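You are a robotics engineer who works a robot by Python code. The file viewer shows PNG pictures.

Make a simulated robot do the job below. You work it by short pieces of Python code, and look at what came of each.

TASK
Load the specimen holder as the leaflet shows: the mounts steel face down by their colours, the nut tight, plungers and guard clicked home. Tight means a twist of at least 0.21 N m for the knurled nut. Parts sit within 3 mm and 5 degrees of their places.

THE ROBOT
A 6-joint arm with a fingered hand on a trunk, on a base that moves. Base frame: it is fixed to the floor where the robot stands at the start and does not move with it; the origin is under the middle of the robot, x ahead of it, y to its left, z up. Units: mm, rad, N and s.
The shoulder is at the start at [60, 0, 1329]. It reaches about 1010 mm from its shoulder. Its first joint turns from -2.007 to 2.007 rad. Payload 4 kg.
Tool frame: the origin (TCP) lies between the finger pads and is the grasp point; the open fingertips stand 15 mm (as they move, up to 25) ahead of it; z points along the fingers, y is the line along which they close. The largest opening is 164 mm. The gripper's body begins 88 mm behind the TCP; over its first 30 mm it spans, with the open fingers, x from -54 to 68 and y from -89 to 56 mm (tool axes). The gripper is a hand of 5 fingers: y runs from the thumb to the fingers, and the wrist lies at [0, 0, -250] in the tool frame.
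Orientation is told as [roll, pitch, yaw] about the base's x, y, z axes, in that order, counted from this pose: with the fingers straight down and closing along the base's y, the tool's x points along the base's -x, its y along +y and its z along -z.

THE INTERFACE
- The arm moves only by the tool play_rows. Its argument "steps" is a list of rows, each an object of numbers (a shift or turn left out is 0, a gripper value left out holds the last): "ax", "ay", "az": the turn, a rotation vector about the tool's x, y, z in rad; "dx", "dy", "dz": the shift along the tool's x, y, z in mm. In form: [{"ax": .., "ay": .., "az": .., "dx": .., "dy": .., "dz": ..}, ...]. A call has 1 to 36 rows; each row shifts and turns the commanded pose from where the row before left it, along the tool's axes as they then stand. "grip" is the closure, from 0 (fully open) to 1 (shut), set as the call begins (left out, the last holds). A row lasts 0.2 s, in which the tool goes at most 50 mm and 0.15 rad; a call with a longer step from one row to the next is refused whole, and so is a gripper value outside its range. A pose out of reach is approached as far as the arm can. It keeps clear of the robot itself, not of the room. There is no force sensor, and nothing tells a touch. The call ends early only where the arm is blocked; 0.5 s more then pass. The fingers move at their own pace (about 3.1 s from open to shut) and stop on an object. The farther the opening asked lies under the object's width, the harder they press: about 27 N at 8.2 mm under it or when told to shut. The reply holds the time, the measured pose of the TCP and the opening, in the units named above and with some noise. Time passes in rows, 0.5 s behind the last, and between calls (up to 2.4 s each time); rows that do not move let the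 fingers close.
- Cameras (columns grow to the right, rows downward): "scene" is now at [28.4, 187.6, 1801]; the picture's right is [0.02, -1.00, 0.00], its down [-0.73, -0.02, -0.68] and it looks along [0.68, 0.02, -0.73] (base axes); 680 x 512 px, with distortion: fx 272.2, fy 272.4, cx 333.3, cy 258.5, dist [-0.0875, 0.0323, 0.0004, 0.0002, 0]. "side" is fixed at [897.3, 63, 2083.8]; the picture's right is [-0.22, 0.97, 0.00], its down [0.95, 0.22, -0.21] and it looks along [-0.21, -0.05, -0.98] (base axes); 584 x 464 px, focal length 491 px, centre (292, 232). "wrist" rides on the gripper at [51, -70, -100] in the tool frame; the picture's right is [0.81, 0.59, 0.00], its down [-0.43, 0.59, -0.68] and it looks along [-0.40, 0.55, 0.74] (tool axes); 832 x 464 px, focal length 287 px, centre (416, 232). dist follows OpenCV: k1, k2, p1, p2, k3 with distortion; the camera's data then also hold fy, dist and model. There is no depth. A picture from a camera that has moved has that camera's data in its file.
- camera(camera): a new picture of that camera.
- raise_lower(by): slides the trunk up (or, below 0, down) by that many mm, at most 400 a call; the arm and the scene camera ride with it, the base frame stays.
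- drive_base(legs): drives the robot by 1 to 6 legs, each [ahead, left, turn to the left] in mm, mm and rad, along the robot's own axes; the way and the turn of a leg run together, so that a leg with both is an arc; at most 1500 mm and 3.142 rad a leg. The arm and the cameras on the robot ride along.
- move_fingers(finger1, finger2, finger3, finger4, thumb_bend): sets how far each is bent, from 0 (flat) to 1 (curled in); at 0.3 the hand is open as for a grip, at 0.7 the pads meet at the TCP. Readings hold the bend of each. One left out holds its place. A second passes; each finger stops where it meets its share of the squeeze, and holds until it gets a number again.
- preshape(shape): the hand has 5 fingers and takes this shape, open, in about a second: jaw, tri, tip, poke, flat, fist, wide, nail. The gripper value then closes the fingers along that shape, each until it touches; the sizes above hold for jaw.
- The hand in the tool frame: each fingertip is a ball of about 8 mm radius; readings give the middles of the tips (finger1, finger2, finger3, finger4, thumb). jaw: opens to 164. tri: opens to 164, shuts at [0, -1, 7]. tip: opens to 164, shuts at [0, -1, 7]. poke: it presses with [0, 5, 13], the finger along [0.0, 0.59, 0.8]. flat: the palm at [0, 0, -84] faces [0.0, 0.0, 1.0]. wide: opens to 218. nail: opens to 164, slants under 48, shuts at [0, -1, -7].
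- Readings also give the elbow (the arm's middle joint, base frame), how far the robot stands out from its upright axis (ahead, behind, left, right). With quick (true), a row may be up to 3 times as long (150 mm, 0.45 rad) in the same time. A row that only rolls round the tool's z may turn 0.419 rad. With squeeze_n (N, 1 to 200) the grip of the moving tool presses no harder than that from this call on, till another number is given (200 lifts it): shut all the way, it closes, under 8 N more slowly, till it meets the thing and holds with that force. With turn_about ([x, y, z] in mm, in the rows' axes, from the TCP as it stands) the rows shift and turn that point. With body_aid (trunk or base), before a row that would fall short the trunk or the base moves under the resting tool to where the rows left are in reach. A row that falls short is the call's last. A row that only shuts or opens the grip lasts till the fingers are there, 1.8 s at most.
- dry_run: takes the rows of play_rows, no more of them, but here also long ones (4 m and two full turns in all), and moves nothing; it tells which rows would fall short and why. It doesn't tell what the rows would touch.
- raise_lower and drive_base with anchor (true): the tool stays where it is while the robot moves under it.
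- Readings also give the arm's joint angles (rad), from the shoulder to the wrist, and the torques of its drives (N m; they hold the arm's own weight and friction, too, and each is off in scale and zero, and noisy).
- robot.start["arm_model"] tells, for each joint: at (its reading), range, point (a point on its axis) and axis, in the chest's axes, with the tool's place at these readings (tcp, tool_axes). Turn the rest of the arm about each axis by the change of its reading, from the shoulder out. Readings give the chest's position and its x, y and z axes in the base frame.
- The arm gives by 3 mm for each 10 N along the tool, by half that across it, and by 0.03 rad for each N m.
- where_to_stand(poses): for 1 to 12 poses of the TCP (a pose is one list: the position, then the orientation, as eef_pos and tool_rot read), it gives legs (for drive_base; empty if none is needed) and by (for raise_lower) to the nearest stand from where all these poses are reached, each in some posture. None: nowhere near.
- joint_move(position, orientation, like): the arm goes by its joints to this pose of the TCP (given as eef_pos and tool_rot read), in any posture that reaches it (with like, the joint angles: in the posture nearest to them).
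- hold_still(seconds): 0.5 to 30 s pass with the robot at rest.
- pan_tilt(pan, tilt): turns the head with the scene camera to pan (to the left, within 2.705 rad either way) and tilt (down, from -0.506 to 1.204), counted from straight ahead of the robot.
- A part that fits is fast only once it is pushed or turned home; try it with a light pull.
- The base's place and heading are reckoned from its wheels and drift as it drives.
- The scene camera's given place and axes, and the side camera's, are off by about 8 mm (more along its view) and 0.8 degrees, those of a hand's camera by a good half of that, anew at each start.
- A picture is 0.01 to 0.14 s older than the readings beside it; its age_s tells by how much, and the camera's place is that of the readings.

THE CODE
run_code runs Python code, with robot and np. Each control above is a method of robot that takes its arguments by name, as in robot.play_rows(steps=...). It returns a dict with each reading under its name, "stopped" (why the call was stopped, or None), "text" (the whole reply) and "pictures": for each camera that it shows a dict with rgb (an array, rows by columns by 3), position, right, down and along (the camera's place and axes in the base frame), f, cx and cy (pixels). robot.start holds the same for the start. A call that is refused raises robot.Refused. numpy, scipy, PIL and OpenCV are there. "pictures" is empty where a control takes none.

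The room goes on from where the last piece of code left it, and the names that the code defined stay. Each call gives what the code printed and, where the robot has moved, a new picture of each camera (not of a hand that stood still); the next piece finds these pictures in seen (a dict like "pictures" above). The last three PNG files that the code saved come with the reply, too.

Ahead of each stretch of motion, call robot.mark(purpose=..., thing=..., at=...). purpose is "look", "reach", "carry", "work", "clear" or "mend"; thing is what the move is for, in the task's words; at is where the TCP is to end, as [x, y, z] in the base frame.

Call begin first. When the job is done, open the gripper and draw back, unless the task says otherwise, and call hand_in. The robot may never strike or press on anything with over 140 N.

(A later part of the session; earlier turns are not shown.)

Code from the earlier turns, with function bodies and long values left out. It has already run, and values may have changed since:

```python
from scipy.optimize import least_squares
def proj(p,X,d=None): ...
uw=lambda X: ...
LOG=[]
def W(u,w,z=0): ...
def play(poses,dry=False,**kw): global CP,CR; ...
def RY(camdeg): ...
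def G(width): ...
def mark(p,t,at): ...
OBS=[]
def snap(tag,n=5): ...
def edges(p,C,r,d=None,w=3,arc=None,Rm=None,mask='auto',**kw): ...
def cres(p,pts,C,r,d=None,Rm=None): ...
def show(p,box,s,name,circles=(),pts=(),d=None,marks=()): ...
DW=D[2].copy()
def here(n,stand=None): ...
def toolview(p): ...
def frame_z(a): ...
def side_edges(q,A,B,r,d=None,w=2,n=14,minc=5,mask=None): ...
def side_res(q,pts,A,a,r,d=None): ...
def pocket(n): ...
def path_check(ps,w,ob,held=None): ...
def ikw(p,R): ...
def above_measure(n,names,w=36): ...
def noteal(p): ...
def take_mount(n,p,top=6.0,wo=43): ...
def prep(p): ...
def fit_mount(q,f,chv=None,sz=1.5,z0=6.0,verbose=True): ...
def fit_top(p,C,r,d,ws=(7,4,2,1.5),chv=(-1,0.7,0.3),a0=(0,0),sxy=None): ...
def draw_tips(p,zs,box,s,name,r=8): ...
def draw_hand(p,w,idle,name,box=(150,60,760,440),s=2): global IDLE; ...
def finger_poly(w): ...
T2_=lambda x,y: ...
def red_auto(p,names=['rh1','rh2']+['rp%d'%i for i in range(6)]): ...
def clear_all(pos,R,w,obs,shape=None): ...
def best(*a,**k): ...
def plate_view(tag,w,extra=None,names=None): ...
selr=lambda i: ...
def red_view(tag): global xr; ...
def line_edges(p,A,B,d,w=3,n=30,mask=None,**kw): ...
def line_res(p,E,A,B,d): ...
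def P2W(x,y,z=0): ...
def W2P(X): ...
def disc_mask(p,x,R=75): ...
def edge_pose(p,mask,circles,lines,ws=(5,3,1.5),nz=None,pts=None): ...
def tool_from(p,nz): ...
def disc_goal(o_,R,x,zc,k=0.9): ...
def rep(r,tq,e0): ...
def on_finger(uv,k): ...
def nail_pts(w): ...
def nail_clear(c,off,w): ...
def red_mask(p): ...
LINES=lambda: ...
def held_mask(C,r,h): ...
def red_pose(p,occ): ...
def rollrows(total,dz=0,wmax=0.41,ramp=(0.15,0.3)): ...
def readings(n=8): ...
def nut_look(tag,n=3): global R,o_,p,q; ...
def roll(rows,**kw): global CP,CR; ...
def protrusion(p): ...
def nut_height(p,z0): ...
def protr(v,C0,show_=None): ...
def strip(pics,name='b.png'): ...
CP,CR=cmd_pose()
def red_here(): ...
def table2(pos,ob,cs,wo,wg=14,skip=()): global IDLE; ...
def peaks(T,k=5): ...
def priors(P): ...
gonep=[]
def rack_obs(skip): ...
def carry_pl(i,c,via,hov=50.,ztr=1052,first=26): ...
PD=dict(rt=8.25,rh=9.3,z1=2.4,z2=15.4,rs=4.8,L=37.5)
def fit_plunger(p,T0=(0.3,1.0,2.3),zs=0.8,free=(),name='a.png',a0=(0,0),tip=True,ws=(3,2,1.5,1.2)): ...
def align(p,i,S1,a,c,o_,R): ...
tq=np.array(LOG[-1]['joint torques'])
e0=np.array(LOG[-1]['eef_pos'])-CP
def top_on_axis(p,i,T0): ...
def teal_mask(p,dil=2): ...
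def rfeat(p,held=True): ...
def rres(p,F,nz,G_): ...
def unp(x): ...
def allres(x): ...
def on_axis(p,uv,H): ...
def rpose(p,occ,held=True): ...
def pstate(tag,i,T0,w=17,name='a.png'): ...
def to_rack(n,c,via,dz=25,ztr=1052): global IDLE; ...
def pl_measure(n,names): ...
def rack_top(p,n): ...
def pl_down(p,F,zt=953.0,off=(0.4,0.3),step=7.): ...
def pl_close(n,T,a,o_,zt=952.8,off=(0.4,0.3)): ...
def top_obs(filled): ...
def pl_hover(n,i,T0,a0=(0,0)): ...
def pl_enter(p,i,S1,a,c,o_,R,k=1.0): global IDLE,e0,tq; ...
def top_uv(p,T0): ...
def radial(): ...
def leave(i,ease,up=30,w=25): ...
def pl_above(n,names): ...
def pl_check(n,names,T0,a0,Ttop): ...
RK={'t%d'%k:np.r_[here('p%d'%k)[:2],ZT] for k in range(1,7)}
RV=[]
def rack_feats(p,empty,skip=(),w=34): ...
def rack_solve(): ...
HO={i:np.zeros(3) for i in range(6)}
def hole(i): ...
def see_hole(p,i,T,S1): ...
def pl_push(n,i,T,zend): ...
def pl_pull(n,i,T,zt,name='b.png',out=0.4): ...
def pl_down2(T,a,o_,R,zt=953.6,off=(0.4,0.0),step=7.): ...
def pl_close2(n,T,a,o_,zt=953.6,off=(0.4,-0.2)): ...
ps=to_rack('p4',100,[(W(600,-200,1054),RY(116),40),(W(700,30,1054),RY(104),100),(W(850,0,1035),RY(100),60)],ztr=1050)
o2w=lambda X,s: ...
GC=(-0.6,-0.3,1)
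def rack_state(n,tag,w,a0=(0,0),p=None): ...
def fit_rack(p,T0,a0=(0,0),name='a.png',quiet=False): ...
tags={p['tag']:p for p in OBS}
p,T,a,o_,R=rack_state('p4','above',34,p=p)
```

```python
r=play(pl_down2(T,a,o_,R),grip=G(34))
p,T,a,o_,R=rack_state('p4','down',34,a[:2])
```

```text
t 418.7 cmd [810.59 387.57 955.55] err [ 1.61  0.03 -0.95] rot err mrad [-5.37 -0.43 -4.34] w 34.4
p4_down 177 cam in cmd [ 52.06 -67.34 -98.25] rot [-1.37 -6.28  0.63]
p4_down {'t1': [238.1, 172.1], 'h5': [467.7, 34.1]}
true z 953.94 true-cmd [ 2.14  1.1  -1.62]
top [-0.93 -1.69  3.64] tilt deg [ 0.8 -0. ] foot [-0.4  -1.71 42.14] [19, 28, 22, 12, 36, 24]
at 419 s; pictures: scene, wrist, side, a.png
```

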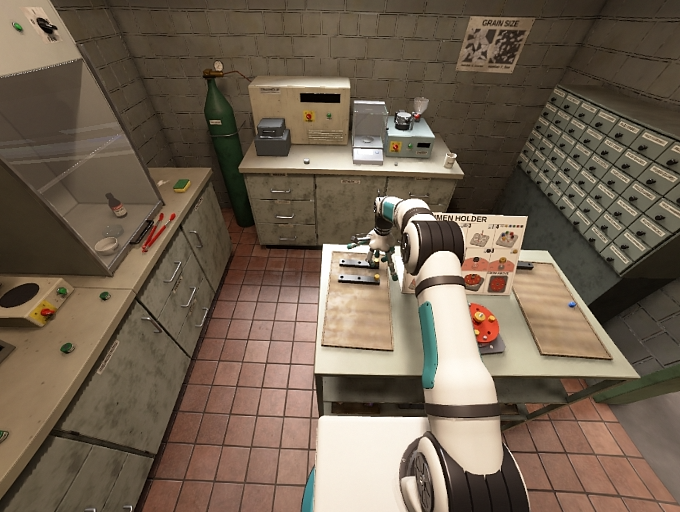

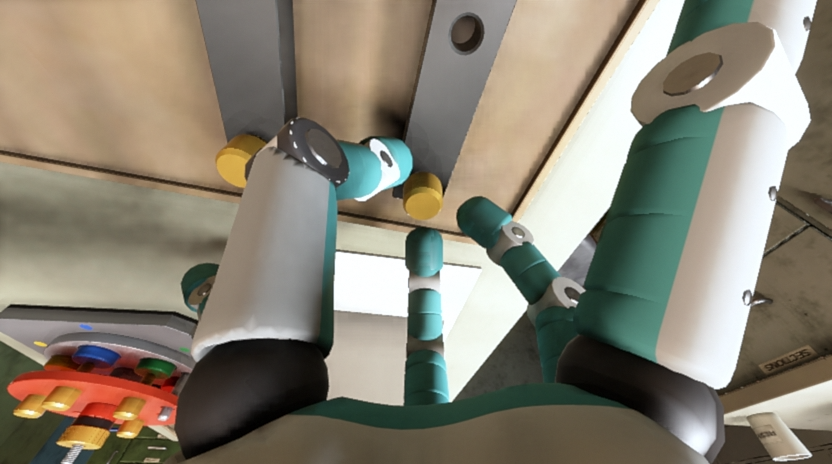

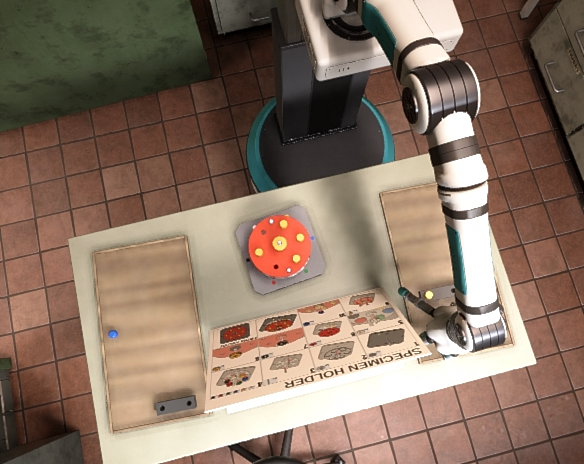

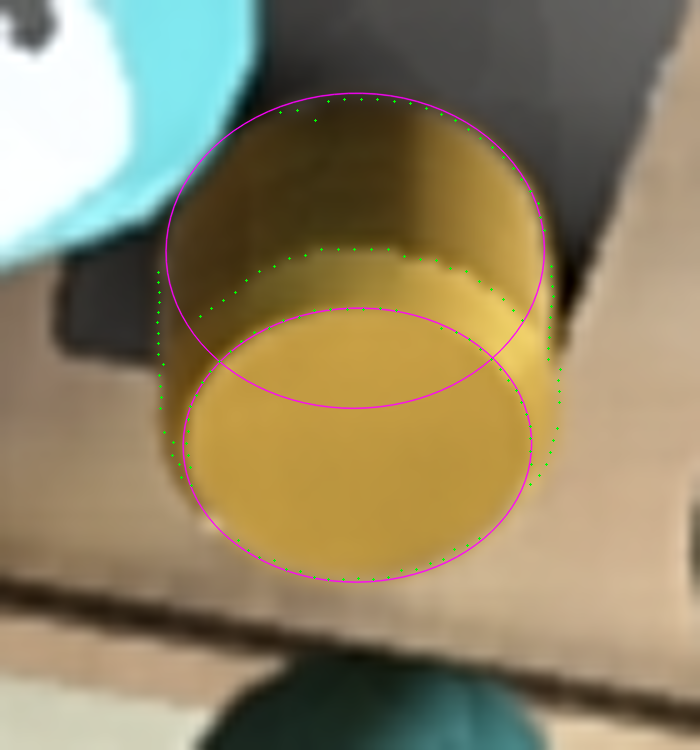

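```python
p,T,a,o_,R=pl_close2('p4',T,a,o_,zt=953.5)
ps=carry_pl(5,81,[(W(850,0,1035),RY(100),60),(W(700,15,1054),RY(95),100),(W(672,-200,1062),RY(83),40)],ztr=1058,hov=51)
for IDLE in (0,0.28): path_check(ps,16,{k:v for k,v in rack_obs(['p4']).items() if k!='rack2'},held=(5,42))
IDLE=0;print(np.array([uw(p_[0]) for p_ in ps]).round(0).tolist())
```

```text
t 420.0 cmd [808.85 387.01 955.32] err [ 1.95  1.29 -1.72] rot err mrad [-2.21 -0.37 -0.34] w 13.6
[[113.4, -36.5, -10.8], [10.5, 13.9, 7.5], [-10.6, 12.8, 7.1], [-111.2, -36.1, -9.3], [-0.4, -14.8, 7.1]]
p4_grip 178 cam in cmd [ 52.95 -69.76 -99.78] rot [-1.82 -6.6   1.08]
p4_grip {'t1': [242.7, 173.8], 'h5': [471.0, 38.4]}
true z 954.43 true-cmd [ 2.    1.98 -0.89]
top [-0.48  0.99  4.14] tilt deg [ 1.2 -0.2] foot [ 0.33  0.88 42.63] [11, 18, 16, 12, 31, 14]
20 rows; least clearances [('disc', (9.5, 20)), ('leaf', (15.6, 1)), ('nut', (15.6, 20)), ('stud', (20.8, 20)), ('hB', (21.0, 20)), ('q0', (31.0, 20))]
20 rows; least clearances [('disc', (9.5, 20)), ('nut', (15.6, 20)), ('leaf', (20.1, 1)), ('stud', (20.8, 20)), ('hB', (21.0, 20)), ('p1', (30.5, 1))]
[[896.0, -20.0, 959.0], [896.0, -20.0, 970.0], [896.0, -20.0, 981.0], [896.0, -20.0, 996.0], [880.0, -13.0, 1023.0], [840.0, -1.0, 1035.0], [798.0, 5.0, 1041.0], [756.0, 8.0, 1047.0], [718.0, -10.0, 1052.0], [696.0, -46.0, 1056.0], [687.0, -88.0, 1058.0], [681.0, -130.0, 1059.0], [676.0, -173.0, 1061.0], [672.0, -216.0, 1062.0], [671.0, -259.0, 1064.0], [670.0, -302.0, 1065.0], [670.0, -336.0, 1060.0], [670.0, -341.0, 1035.0], [670.0, -341.0, 1020.0], [670.0, -341.0, 1015.0]]
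at 420 s; pictures: scene, wrist, side, a.png
```

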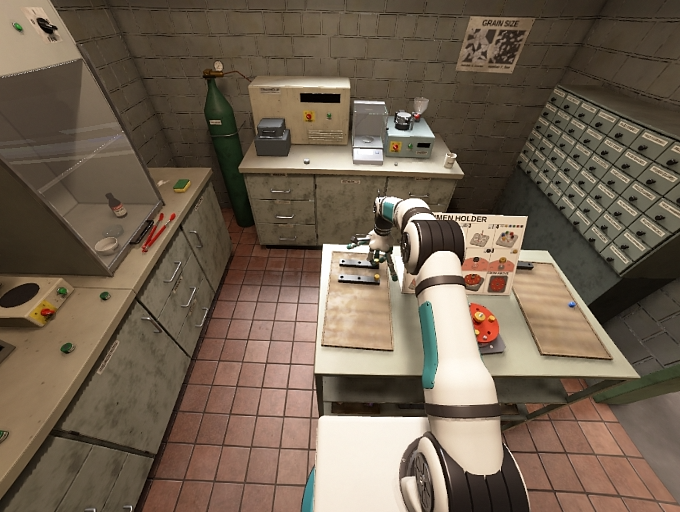

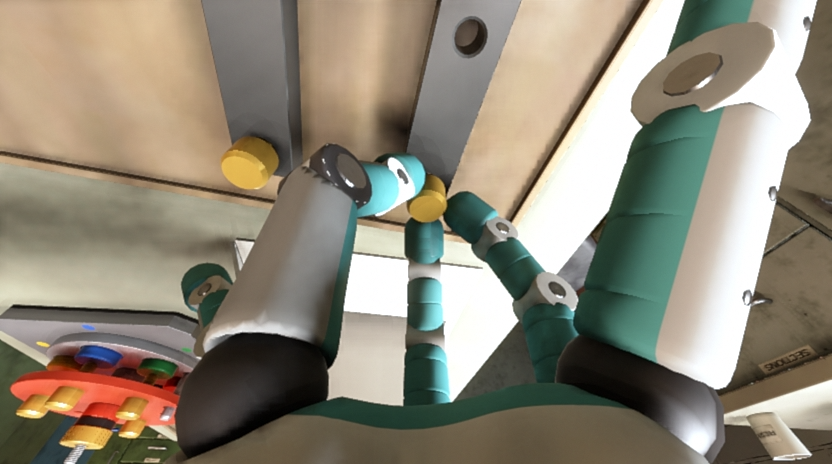

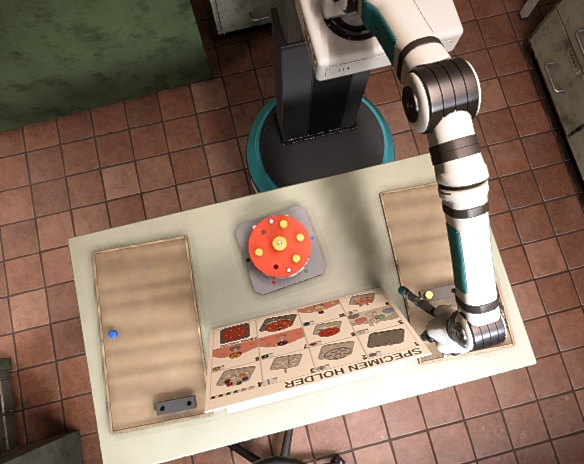

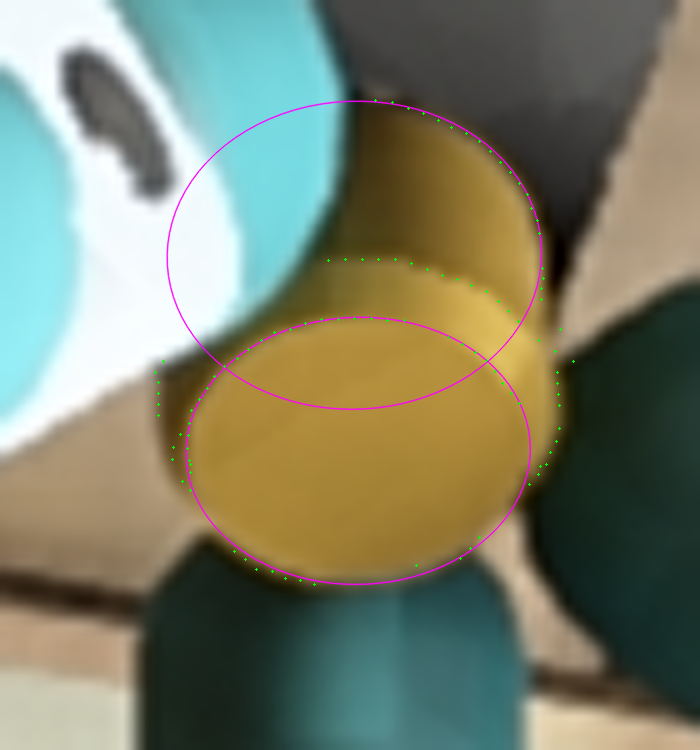

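```python
mark('carry','plunger',hole(5)+[0,0,17])
r=play(ps);gonep.append('p4')
p,T,S1,a,o_,R=pl_hover('p4',5,(-0.3,1.4,3.9))
g=see_hole(p,5,T,S1)
```

```text
t 425.0 cmd [ 751.83   -1.94 1014.87] err [-0.83 -0.16 -2.47] rot err mrad [2.57 1.84 0.27] w 13.4
[0.28, 0.66, 0.67, 0.17, 0.67] [[88.7, -27.5, 6.3], [10.1, 12.5, 6.3], [-9.4, 12.5, 6.3], [-98.9, -33.4, 0.2], [-0.1, -12.8, 6.3]] [1.19, -22.93, 0.88, -8.67, 0.03, 0.02, 0.07]
p4_hover 179 cam in cmd [ 51.52 -69.47 -97.83] rot [ 1.28 -1.68 -0.21]
dots 0 holes [] edges [0, 0, 7, 39] res []
top [0.14 1.98 3.83] tip [-1.43  1.86 41.49] tilt deg [-2.4 -0.2] {} [33, 18, 15, 12, 9] e 0.15
true-cmd [-0.17  1.61 -3.15] hole in tool [-1.21  1.2  47.85] uv [423.82 163.5 ]
hole offset [-0.25  0.77] r 5.89 19 0.13
at 425 s; pictures: scene, wrist, side, a.png, b.png, c.png
```

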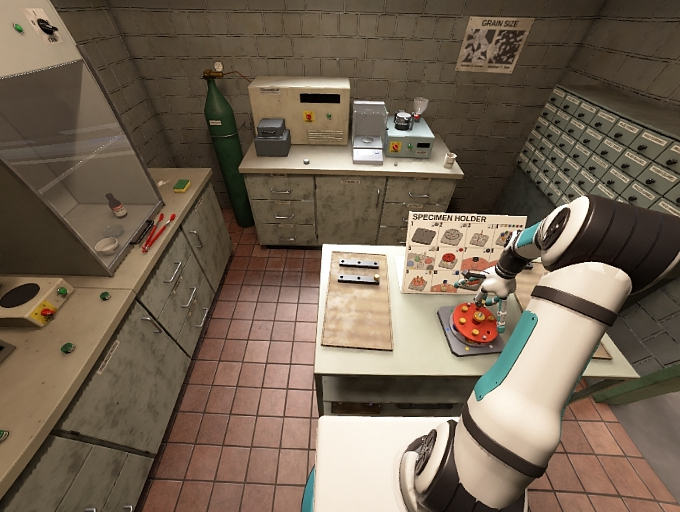

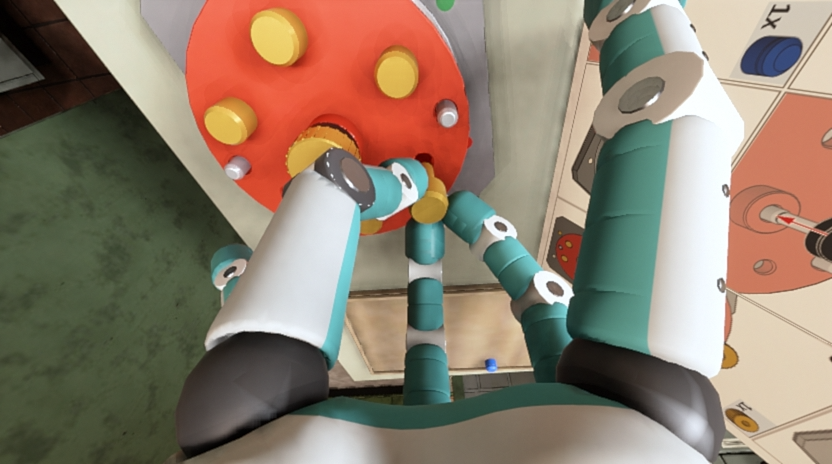

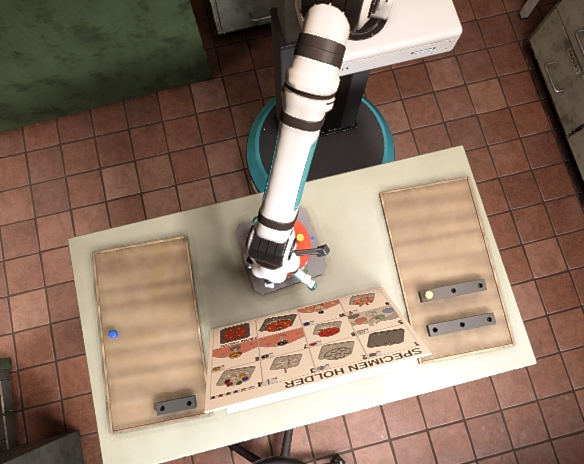

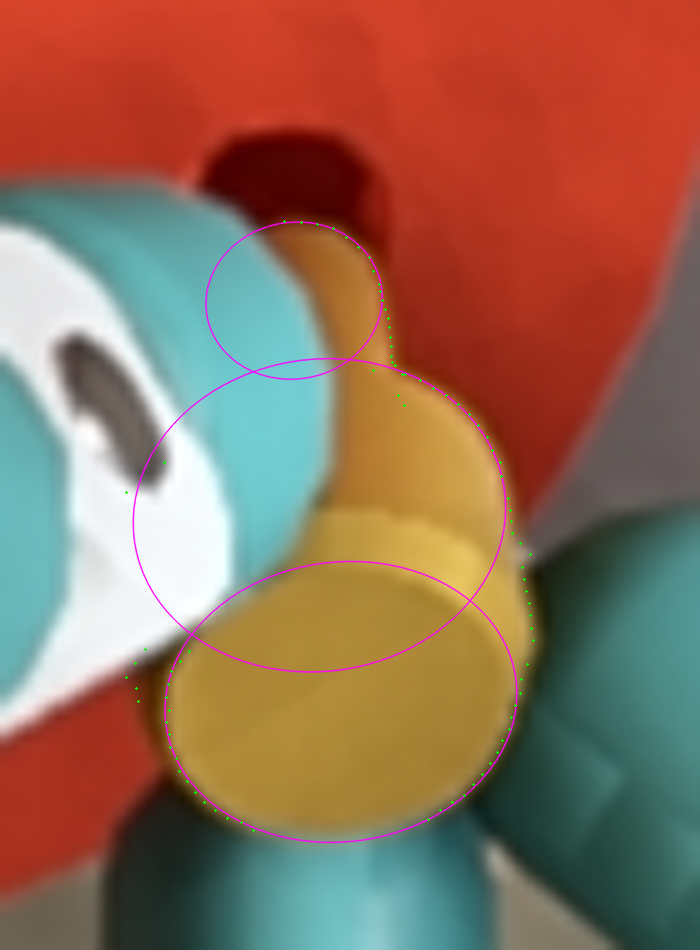

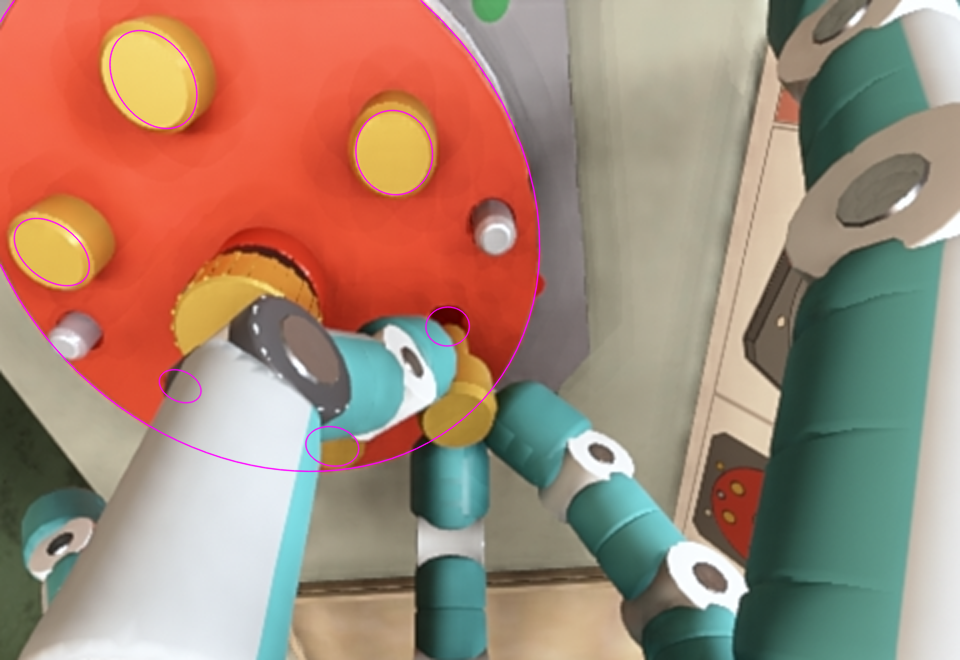

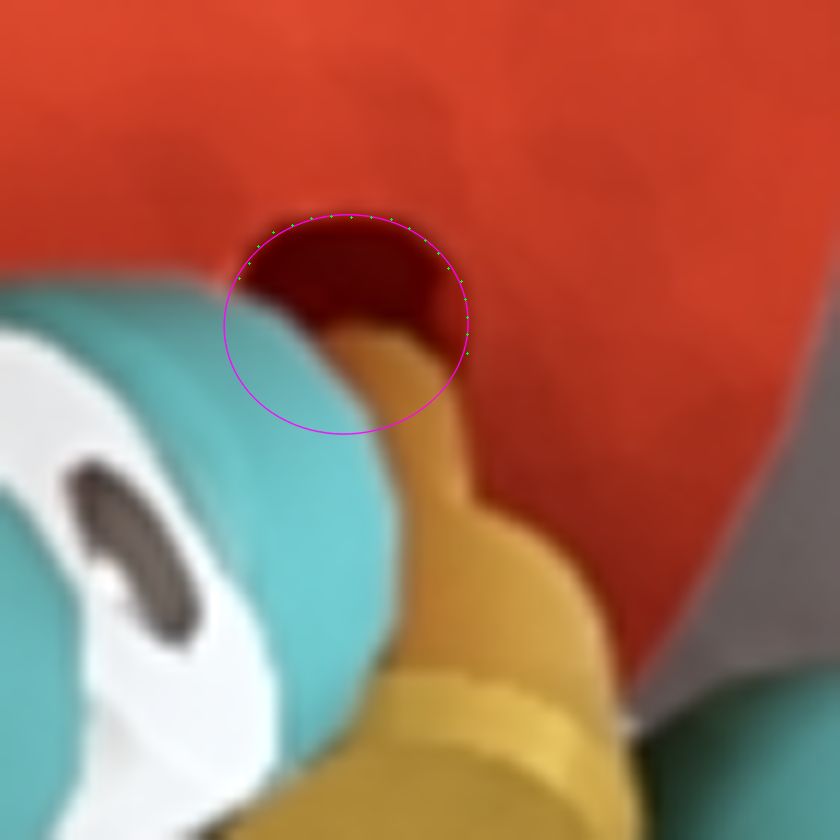

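```python
HO[5]=0.6*(g[0]-hole(5))
ps=pl_enter(p,5,S1,a,81,o_,R,k=0.4)
# the stem is left 1.4 degrees askew: follow its own axis
aw=ps[-1][1]@a;M=ps[-4][0]
ps=[(q_+np.r_[aw[:2]/aw[2]*min(q_[2]-M[2],0),0],R_) for q_,R_ in ps]
r=play(ps);rep(r,tq,e0);print(r['bend'])
p,T2,o_,R=pstate('p4_in',5,T)
```

```text
shift [-1.09  0.58 -6.34] [-0.    0.02 -0.  ]
{'leaf': 48.3, 'stud': 18.4, 'nut': 5.8, 'disc': 0.9, 'hA': 24.3, 'hB': 11.7, 'q1': 31.4, 'q4': 18.2, 'q0': 5.5, 'q2': 46.1}
{'leaf': 55.7, 'stud': 18.4, 'nut': 5.8, 'disc': 0.6, 'hA': 17.6, 'hB': 11.7, 'q1': 31.4, 'q4': 18.2, 'q0': 5.5, 'q2': 35.5}
t 426.5 cmd [750.56  -1.62 996.53] err [ 1.14  1.42 -1.43] rot err mrad [-2.37  2.6   1.23] w 12.9
torque [ 0.4   0.87 -0.25  0.4   0.12  0.02  0.  ] err change [1.96 1.57 1.04]
[0.28, 0.68, 0.69, 0.17, 0.67]
p4_in 180 cam in cmd [ 52.8  -69.88 -98.88] rot [-0.41 -6.97 -1.75]
dots 0 holes [] edges [0, 0, 3, 39] res []
true-cmd [ 0.2   1.86 -1.9 ] TCP over disc 30.75 top on axis 27.5 [1.02 0.43] in tool [0.06 2.31 3.26] uv [429.39 212.05] 9 tips [[7.8, 11.6, 6.2], [-6.4, 10.3, 3.6]] [-0.3, -10.4, 4.6]
at 427 s; pictures: scene, wrist, side, a.png
```

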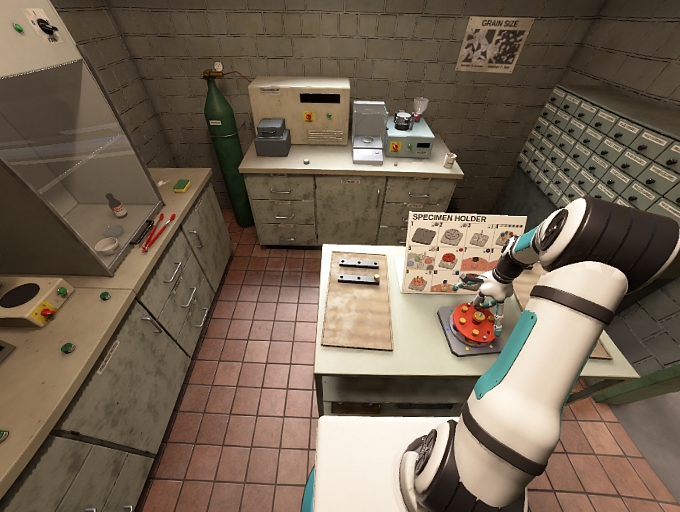

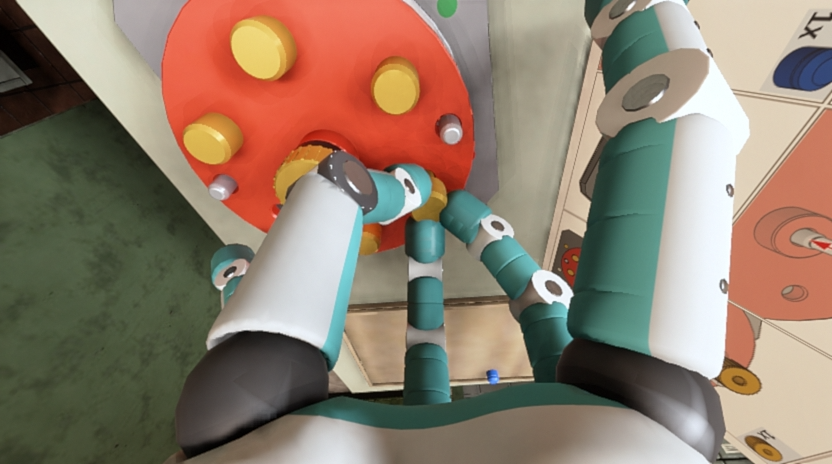

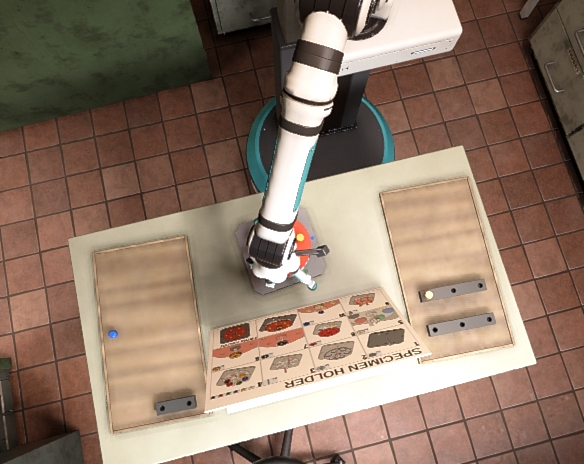

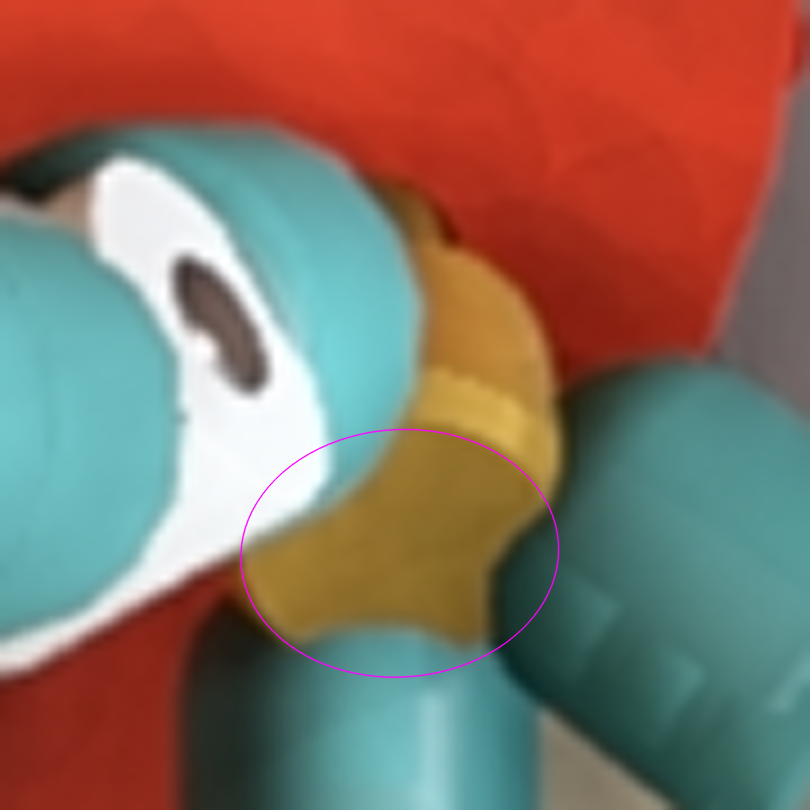

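```python
p,T2,o_,R=pl_push('p4',5,T,972.7);zt=o_[2];print(LOG[-1]['bend'],LOG[-1]['fingertips'])
dq=np.array(LOG[-1]['joint torques'])-tq
if 6<dq[1]<15 and 978.3<zt<982: p,T2,o_,R=pl_pull('p4',5,T,zt,out=0.6)
```

```text
t 428.1 cmd [750.56  -1.62 972.7 ] err [0.44 0.02 7.5 ] rot err mrad [-3.47 -4.01  0.13] w 13.9
torque [ 0.33  9.33 -0.41  4.4  -0.09 -0.72 -0.03] err change [1.26 0.17 9.97]
p4_home 181 cam in cmd [  49.76  -70.13 -107.06] rot [-8.37 -4.8  -2.23]
dots 0 holes [] edges [0, 0, 1, 33] res []
true-cmd [-0.01  0.42  6.96] TCP over disc 15.79 top on axis 10.59 [0.49 0.21] in tool [0.81 1.29 5.23] uv [429.33 207.3 ] 13 tips [[7.6, 9.9, 5.1], [-7.1, 9.3, 4.3]] [0.2, -9.9, 3.9]
[0.27, 0.69, 0.7, 0.17, 0.67] [[88.8, -27.8, 5.0], [7.6, 9.9, 5.1], [-7.1, 9.3, 4.3], [-98.9, -33.4, 0.2], [0.2, -9.9, 3.9]]
t 429.0 cmd [751.16  -1.67 983.86] err [ 0.44 -0.33 -2.76] rot err mrad [-3.18  3.19  3.23] w 13.4
torque [-0.21 -2.03  0.18 -1.94  0.24 -0.55 -0.12] err change [ 1.27 -0.17 -0.29]
pull N about 4.0 side N -2.2 -0.4
p4_pull 182 cam in cmd [ 50.72 -70.75 -96.58] rot [-1.   -9.64 -0.4 ]
dots 0 holes [] edges [0, 0, 0, 32] res []
true-cmd [-0.8   0.8  -3.22] TCP over disc 16.77 top on axis 11.52 [1.13 0.49] in tool [1.3  2.03 5.27] uv [431.1  207.77] 11 tips [[6.5, 10.1, 5.2], [-6.9, 10.3, 4.7]] [0.2, -9.9, 3.9]
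at 429 s; pictures: scene, wrist, side, a.png, b.png
```

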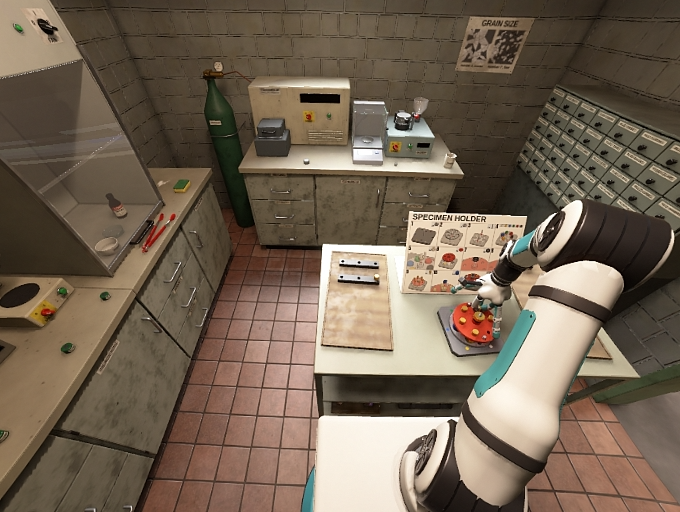

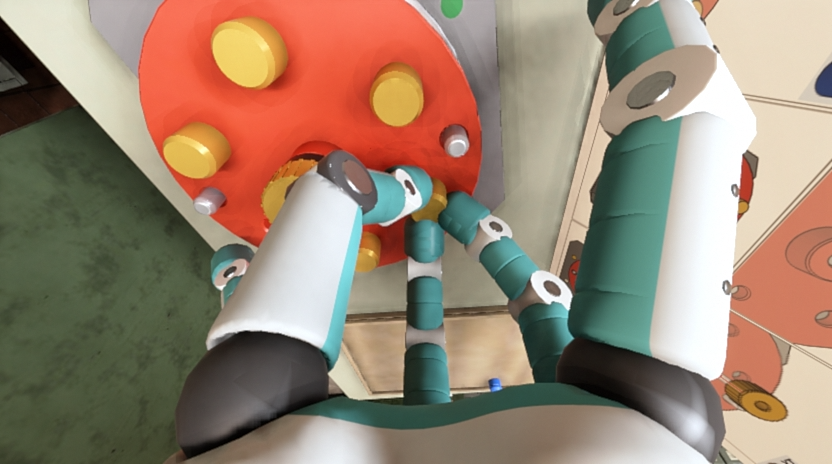

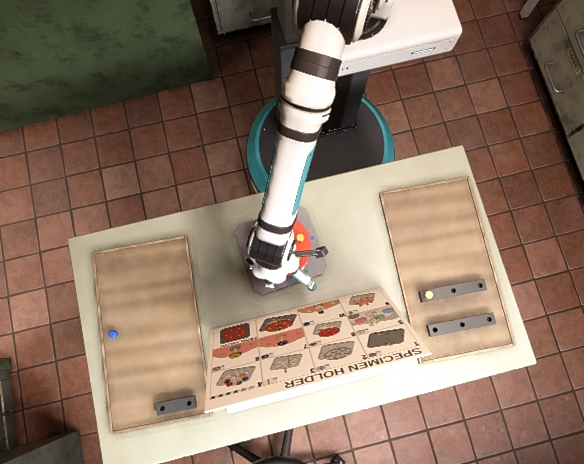

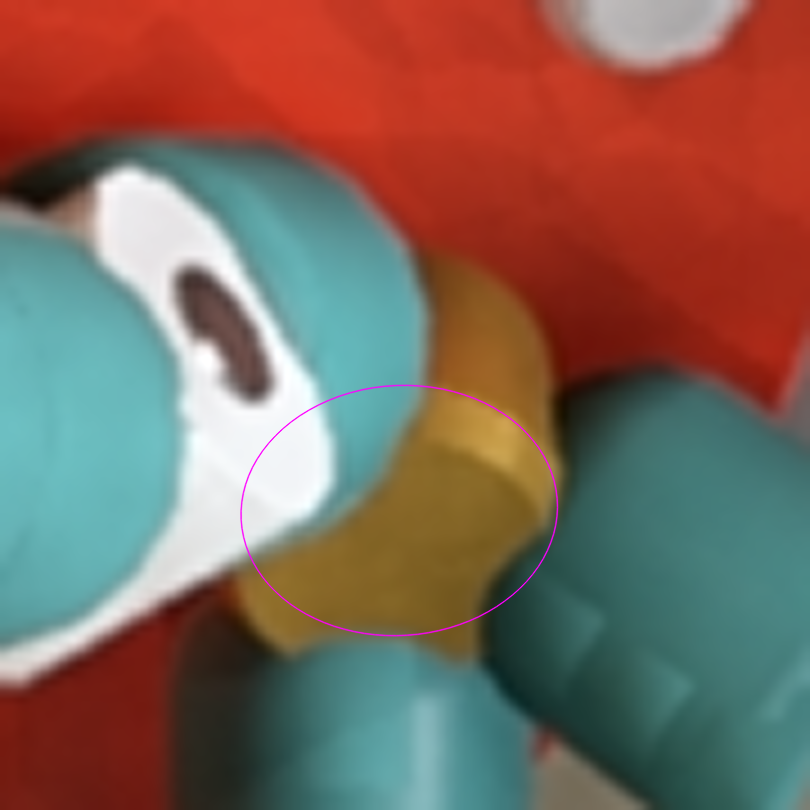

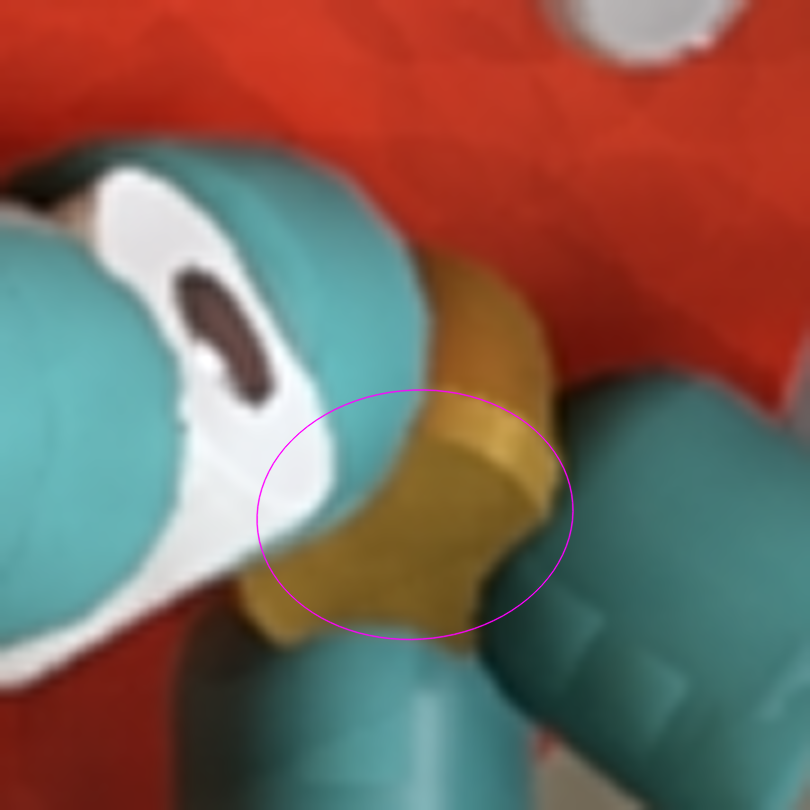

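```python
r=play([(CP-0.45*radial()+[0,0,1.0],CR)]);dq=rep(r,tq,e0)
print('pull N about',round(-(dq[1]-dq[5]*1.1)/0.36,1),'side N',round(dq[5]/0.25,1),round(dq[0]/0.55,1))
p,T2,o_,R=pstate('p4_pull2',5,T)
```

```text
t 429.5 cmd [750.71  -1.63 984.86] err [ 0.89 -0.37 -3.46] rot err mrad [-3.18  3.19  3.23] w 13.3
torque [ 0.04 -3.94 -0.47 -2.79  0.2  -0.49 -0.02] err change [ 1.71 -0.21 -0.99]
pull N about 9.4 side N -2.0 0.1
p4_pull2 183 cam in cmd [ 50.94 -70.36 -95.98] rot [-0.65 -9.32 -0.29]
dots 0 holes [] edges [0, 0, 0, 31] res []
true-cmd [-0.47  0.96 -3.77] TCP over disc 17.22 top on axis 10.84 [0.64 0.27] in tool [0.73 1.98 6.39] uv [429.94 206.79] 15 tips [[8.1, 9.5, 5.5], [-6.9, 8.9, 4.0]] [0.2, -9.9, 3.9]
at 430 s; pictures: scene, wrist, side, a.png
```

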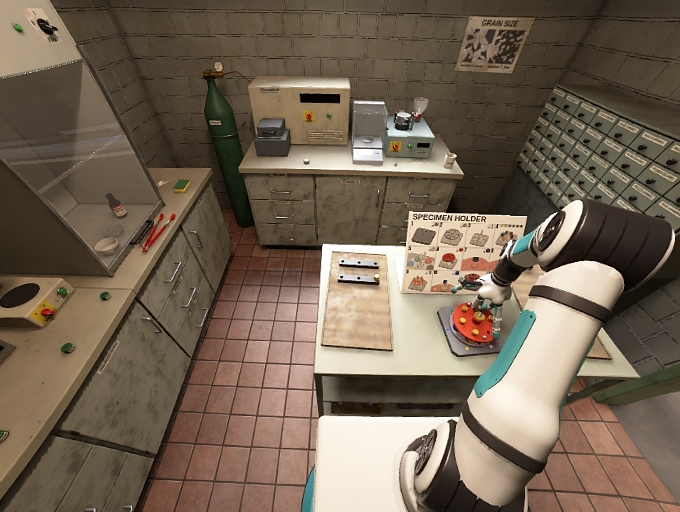

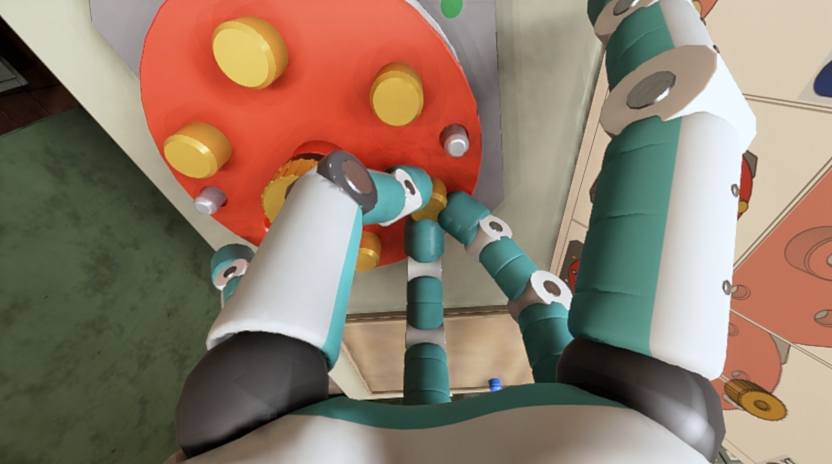

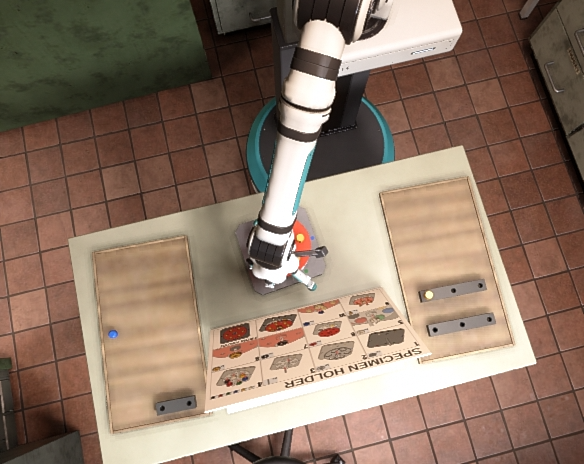

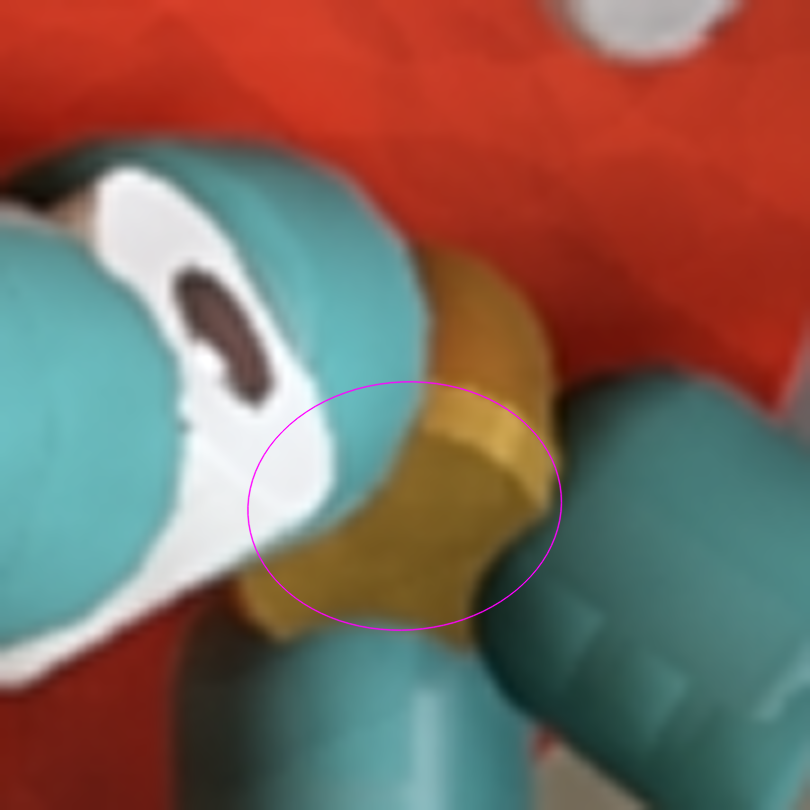

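```python
r=leave(5,3.0)
ps=to_rack('p1',124,[(W(675,-200,1056),RY(92),40),(W(700,-10,1054),RY(116),90)],ztr=1058)
print(clear_all(here('p1')+[0,0,4],RY(124),34,rack_obs(['p1'])))
print(np.array([uw(p_[0]) for p_ in ps]).round(0).tolist())
```

```text
t 431.2 cmd [ 750.71   -1.63 1011.86] err [ 0.69 -0.67 -1.26] rot err mrad [-1.56  2.01  3.23] w 24.7
q5_left 184 cam in cmd [ 52.94 -69.54 -98.84] rot [-0.8  -6.78 -0.9 ]
dots 0 holes [] edges [0, 0, 6, 28] res []
left at (np.float64(13.42), array([0.95, 0.4 ])) 24 0.3
15 rows; least clearances [('nut', (11.9, 1)), ('p1', (14.2, 15)), ('stud', (18.3, 1)), ('q5', (25.8, 1)), ('leaf', (27.0, 13)), ('q0', (27.5, 1))]
{'leaf': 27.0, 'rack1': 9.9, 'rack2': 35.0, 'stud': 231.1, 'nut': 218.5, 'disc': 162.1, 'hA': 268.8, 'hB': 201.0, 'q1': 186.3, 'q4': 268.0, 'q0': 181.1, 'q2': 234.7, 'q5': 226.0}
[[669.0, -341.0, 1026.0], [669.0, -329.0, 1056.0], [671.0, -287.0, 1057.0], [673.0, -244.0, 1057.0], [676.0, -202.0, 1056.0], [680.0, -160.0, 1056.0], [686.0, -118.0, 1055.0], [692.0, -76.0, 1054.0], [709.0, -37.0, 1052.0], [742.0, -14.0, 1045.0], [783.0, -13.0, 1036.0], [813.0, -14.0, 1018.0], [819.0, -15.0, 994.0], [819.0, -15.0, 979.0], [819.0, -15.0, 974.0]]
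at 431 s; pictures: scene, wrist, side, b.png
```

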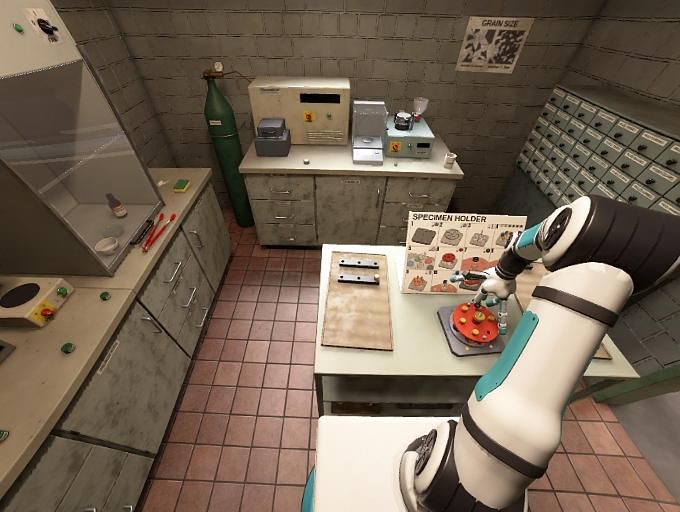

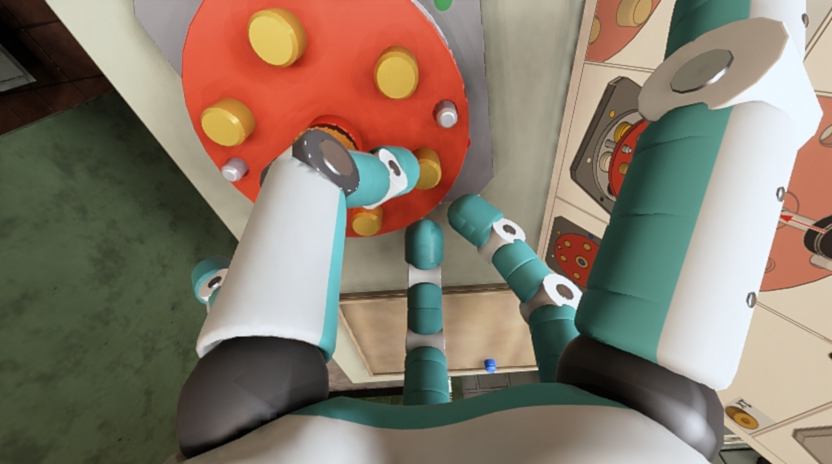

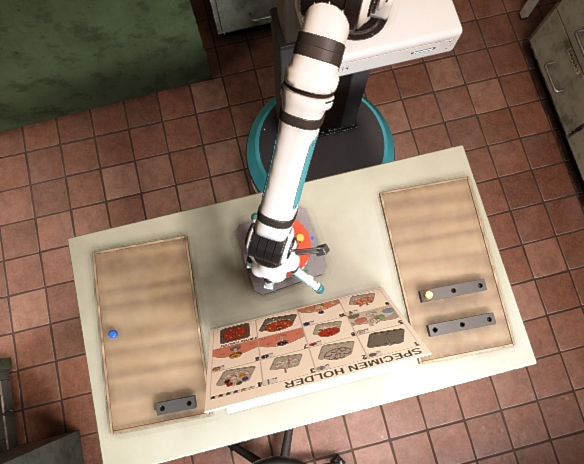

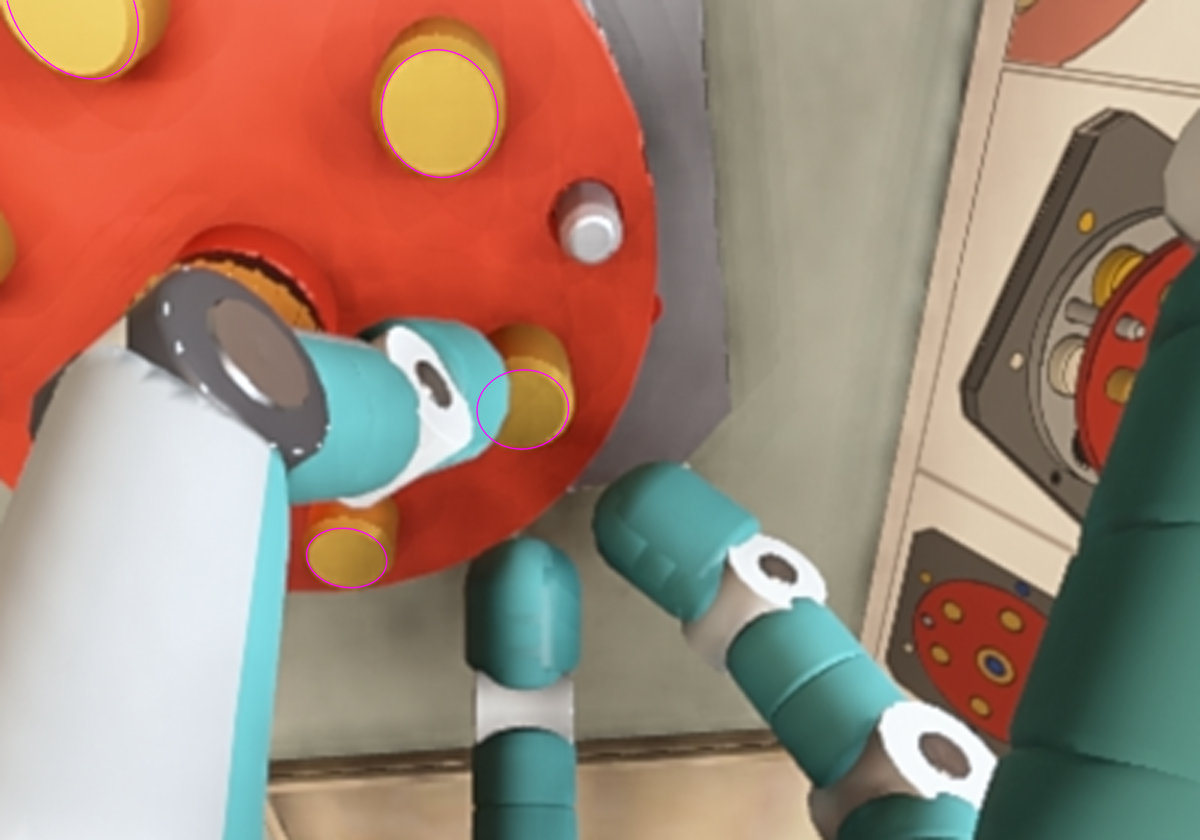

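```python
mark('reach','plunger',here('p1')+[0,0,4.5])
r=play(ps,grip=G(34))
p,T,a,o_,R=rack_state('p1','above',34)
```

```text
t 435.3 cmd [737.19 357.09 974.05] err [ 1.41  0.61 -1.65] rot err mrad [-1.87 -1.23 -2.22] w 35.2
p1_above 185 cam in cmd [ 51.25 -67.6  -98.35] rot [-0.84 -6.51  1.77]
p1_above {'h2': [513.1, 58.2], 'h5': [607.7, 158.8]}
true z 972.81 true-cmd [ 2.    1.37 -1.24]
top [-1.16 -2.03 22.51] tilt deg [ 0.5 -0.1] foot [-0.83 -2.12 61.01] [17, 14, 20, 9, 17, 9]
at 435 s; pictures: scene, wrist, side, a.png
```

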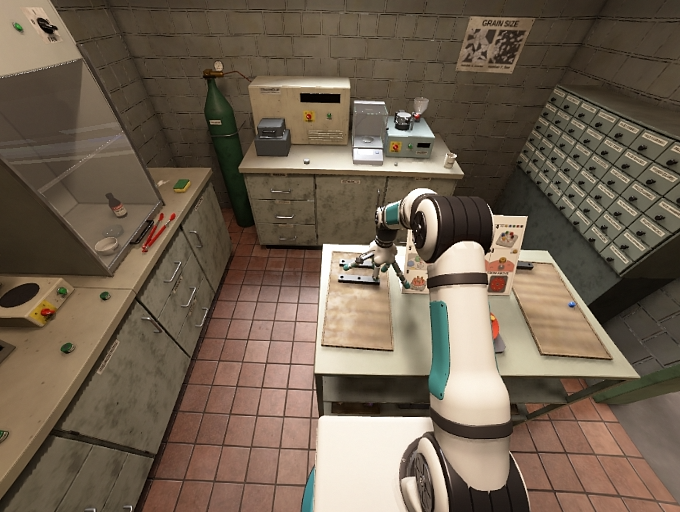

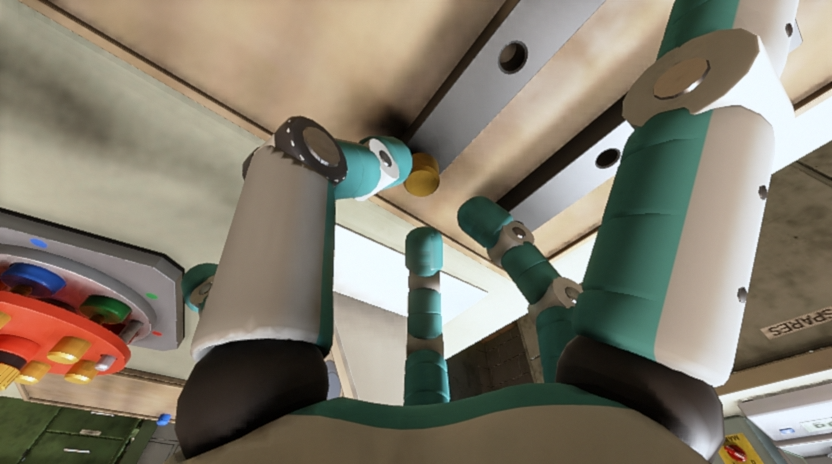

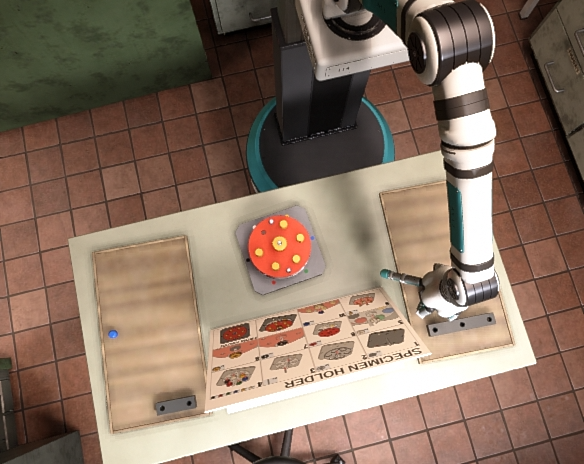

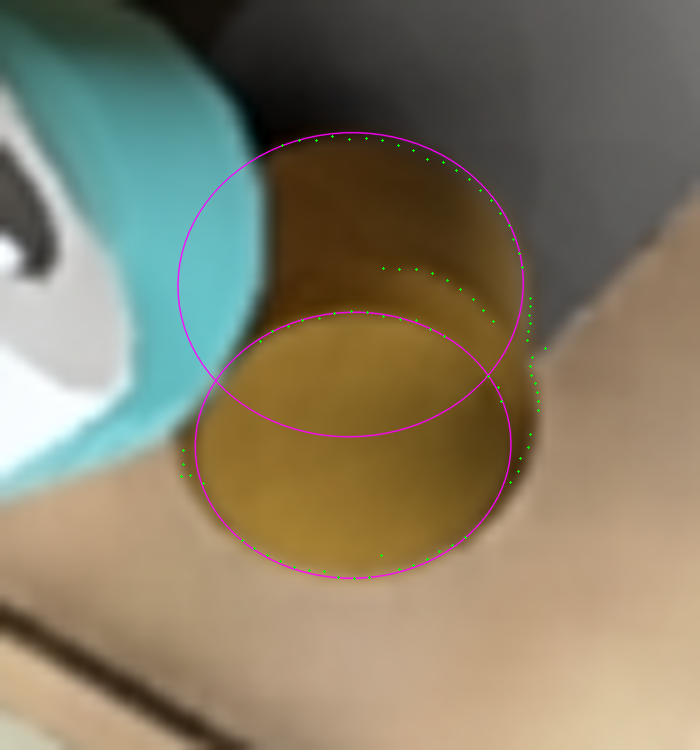

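```python
r=play(pl_down2(T,a,o_,R,zt=953.4,off=(0.5,0.3)),grip=G(34))
p,T,a,o_,R=rack_state('p1','down',34,a[:2])
```

```text
t 436.6 cmd [735.75 355.83 955.17] err [ 0.95  0.07 -1.47] rot err mrad [-1.87 -1.23 -2.22] w 35.2
p1_down 186 cam in cmd [ 50.23 -68.69 -99.03] rot [-0.23 -7.42  2.89]
p1_down {'h2': [528.6, 71.7]}
true z 954.47 true-cmd [ 1.73  1.31 -0.7 ]
top [-0.25 -0.26  4.17] tilt deg [ 1.4 -0.7] foot [ 0.66 -0.76 42.66] [19, 27, 27, 12, 29, 12]
at 437 s; pictures: scene, wrist, side, a.png
```

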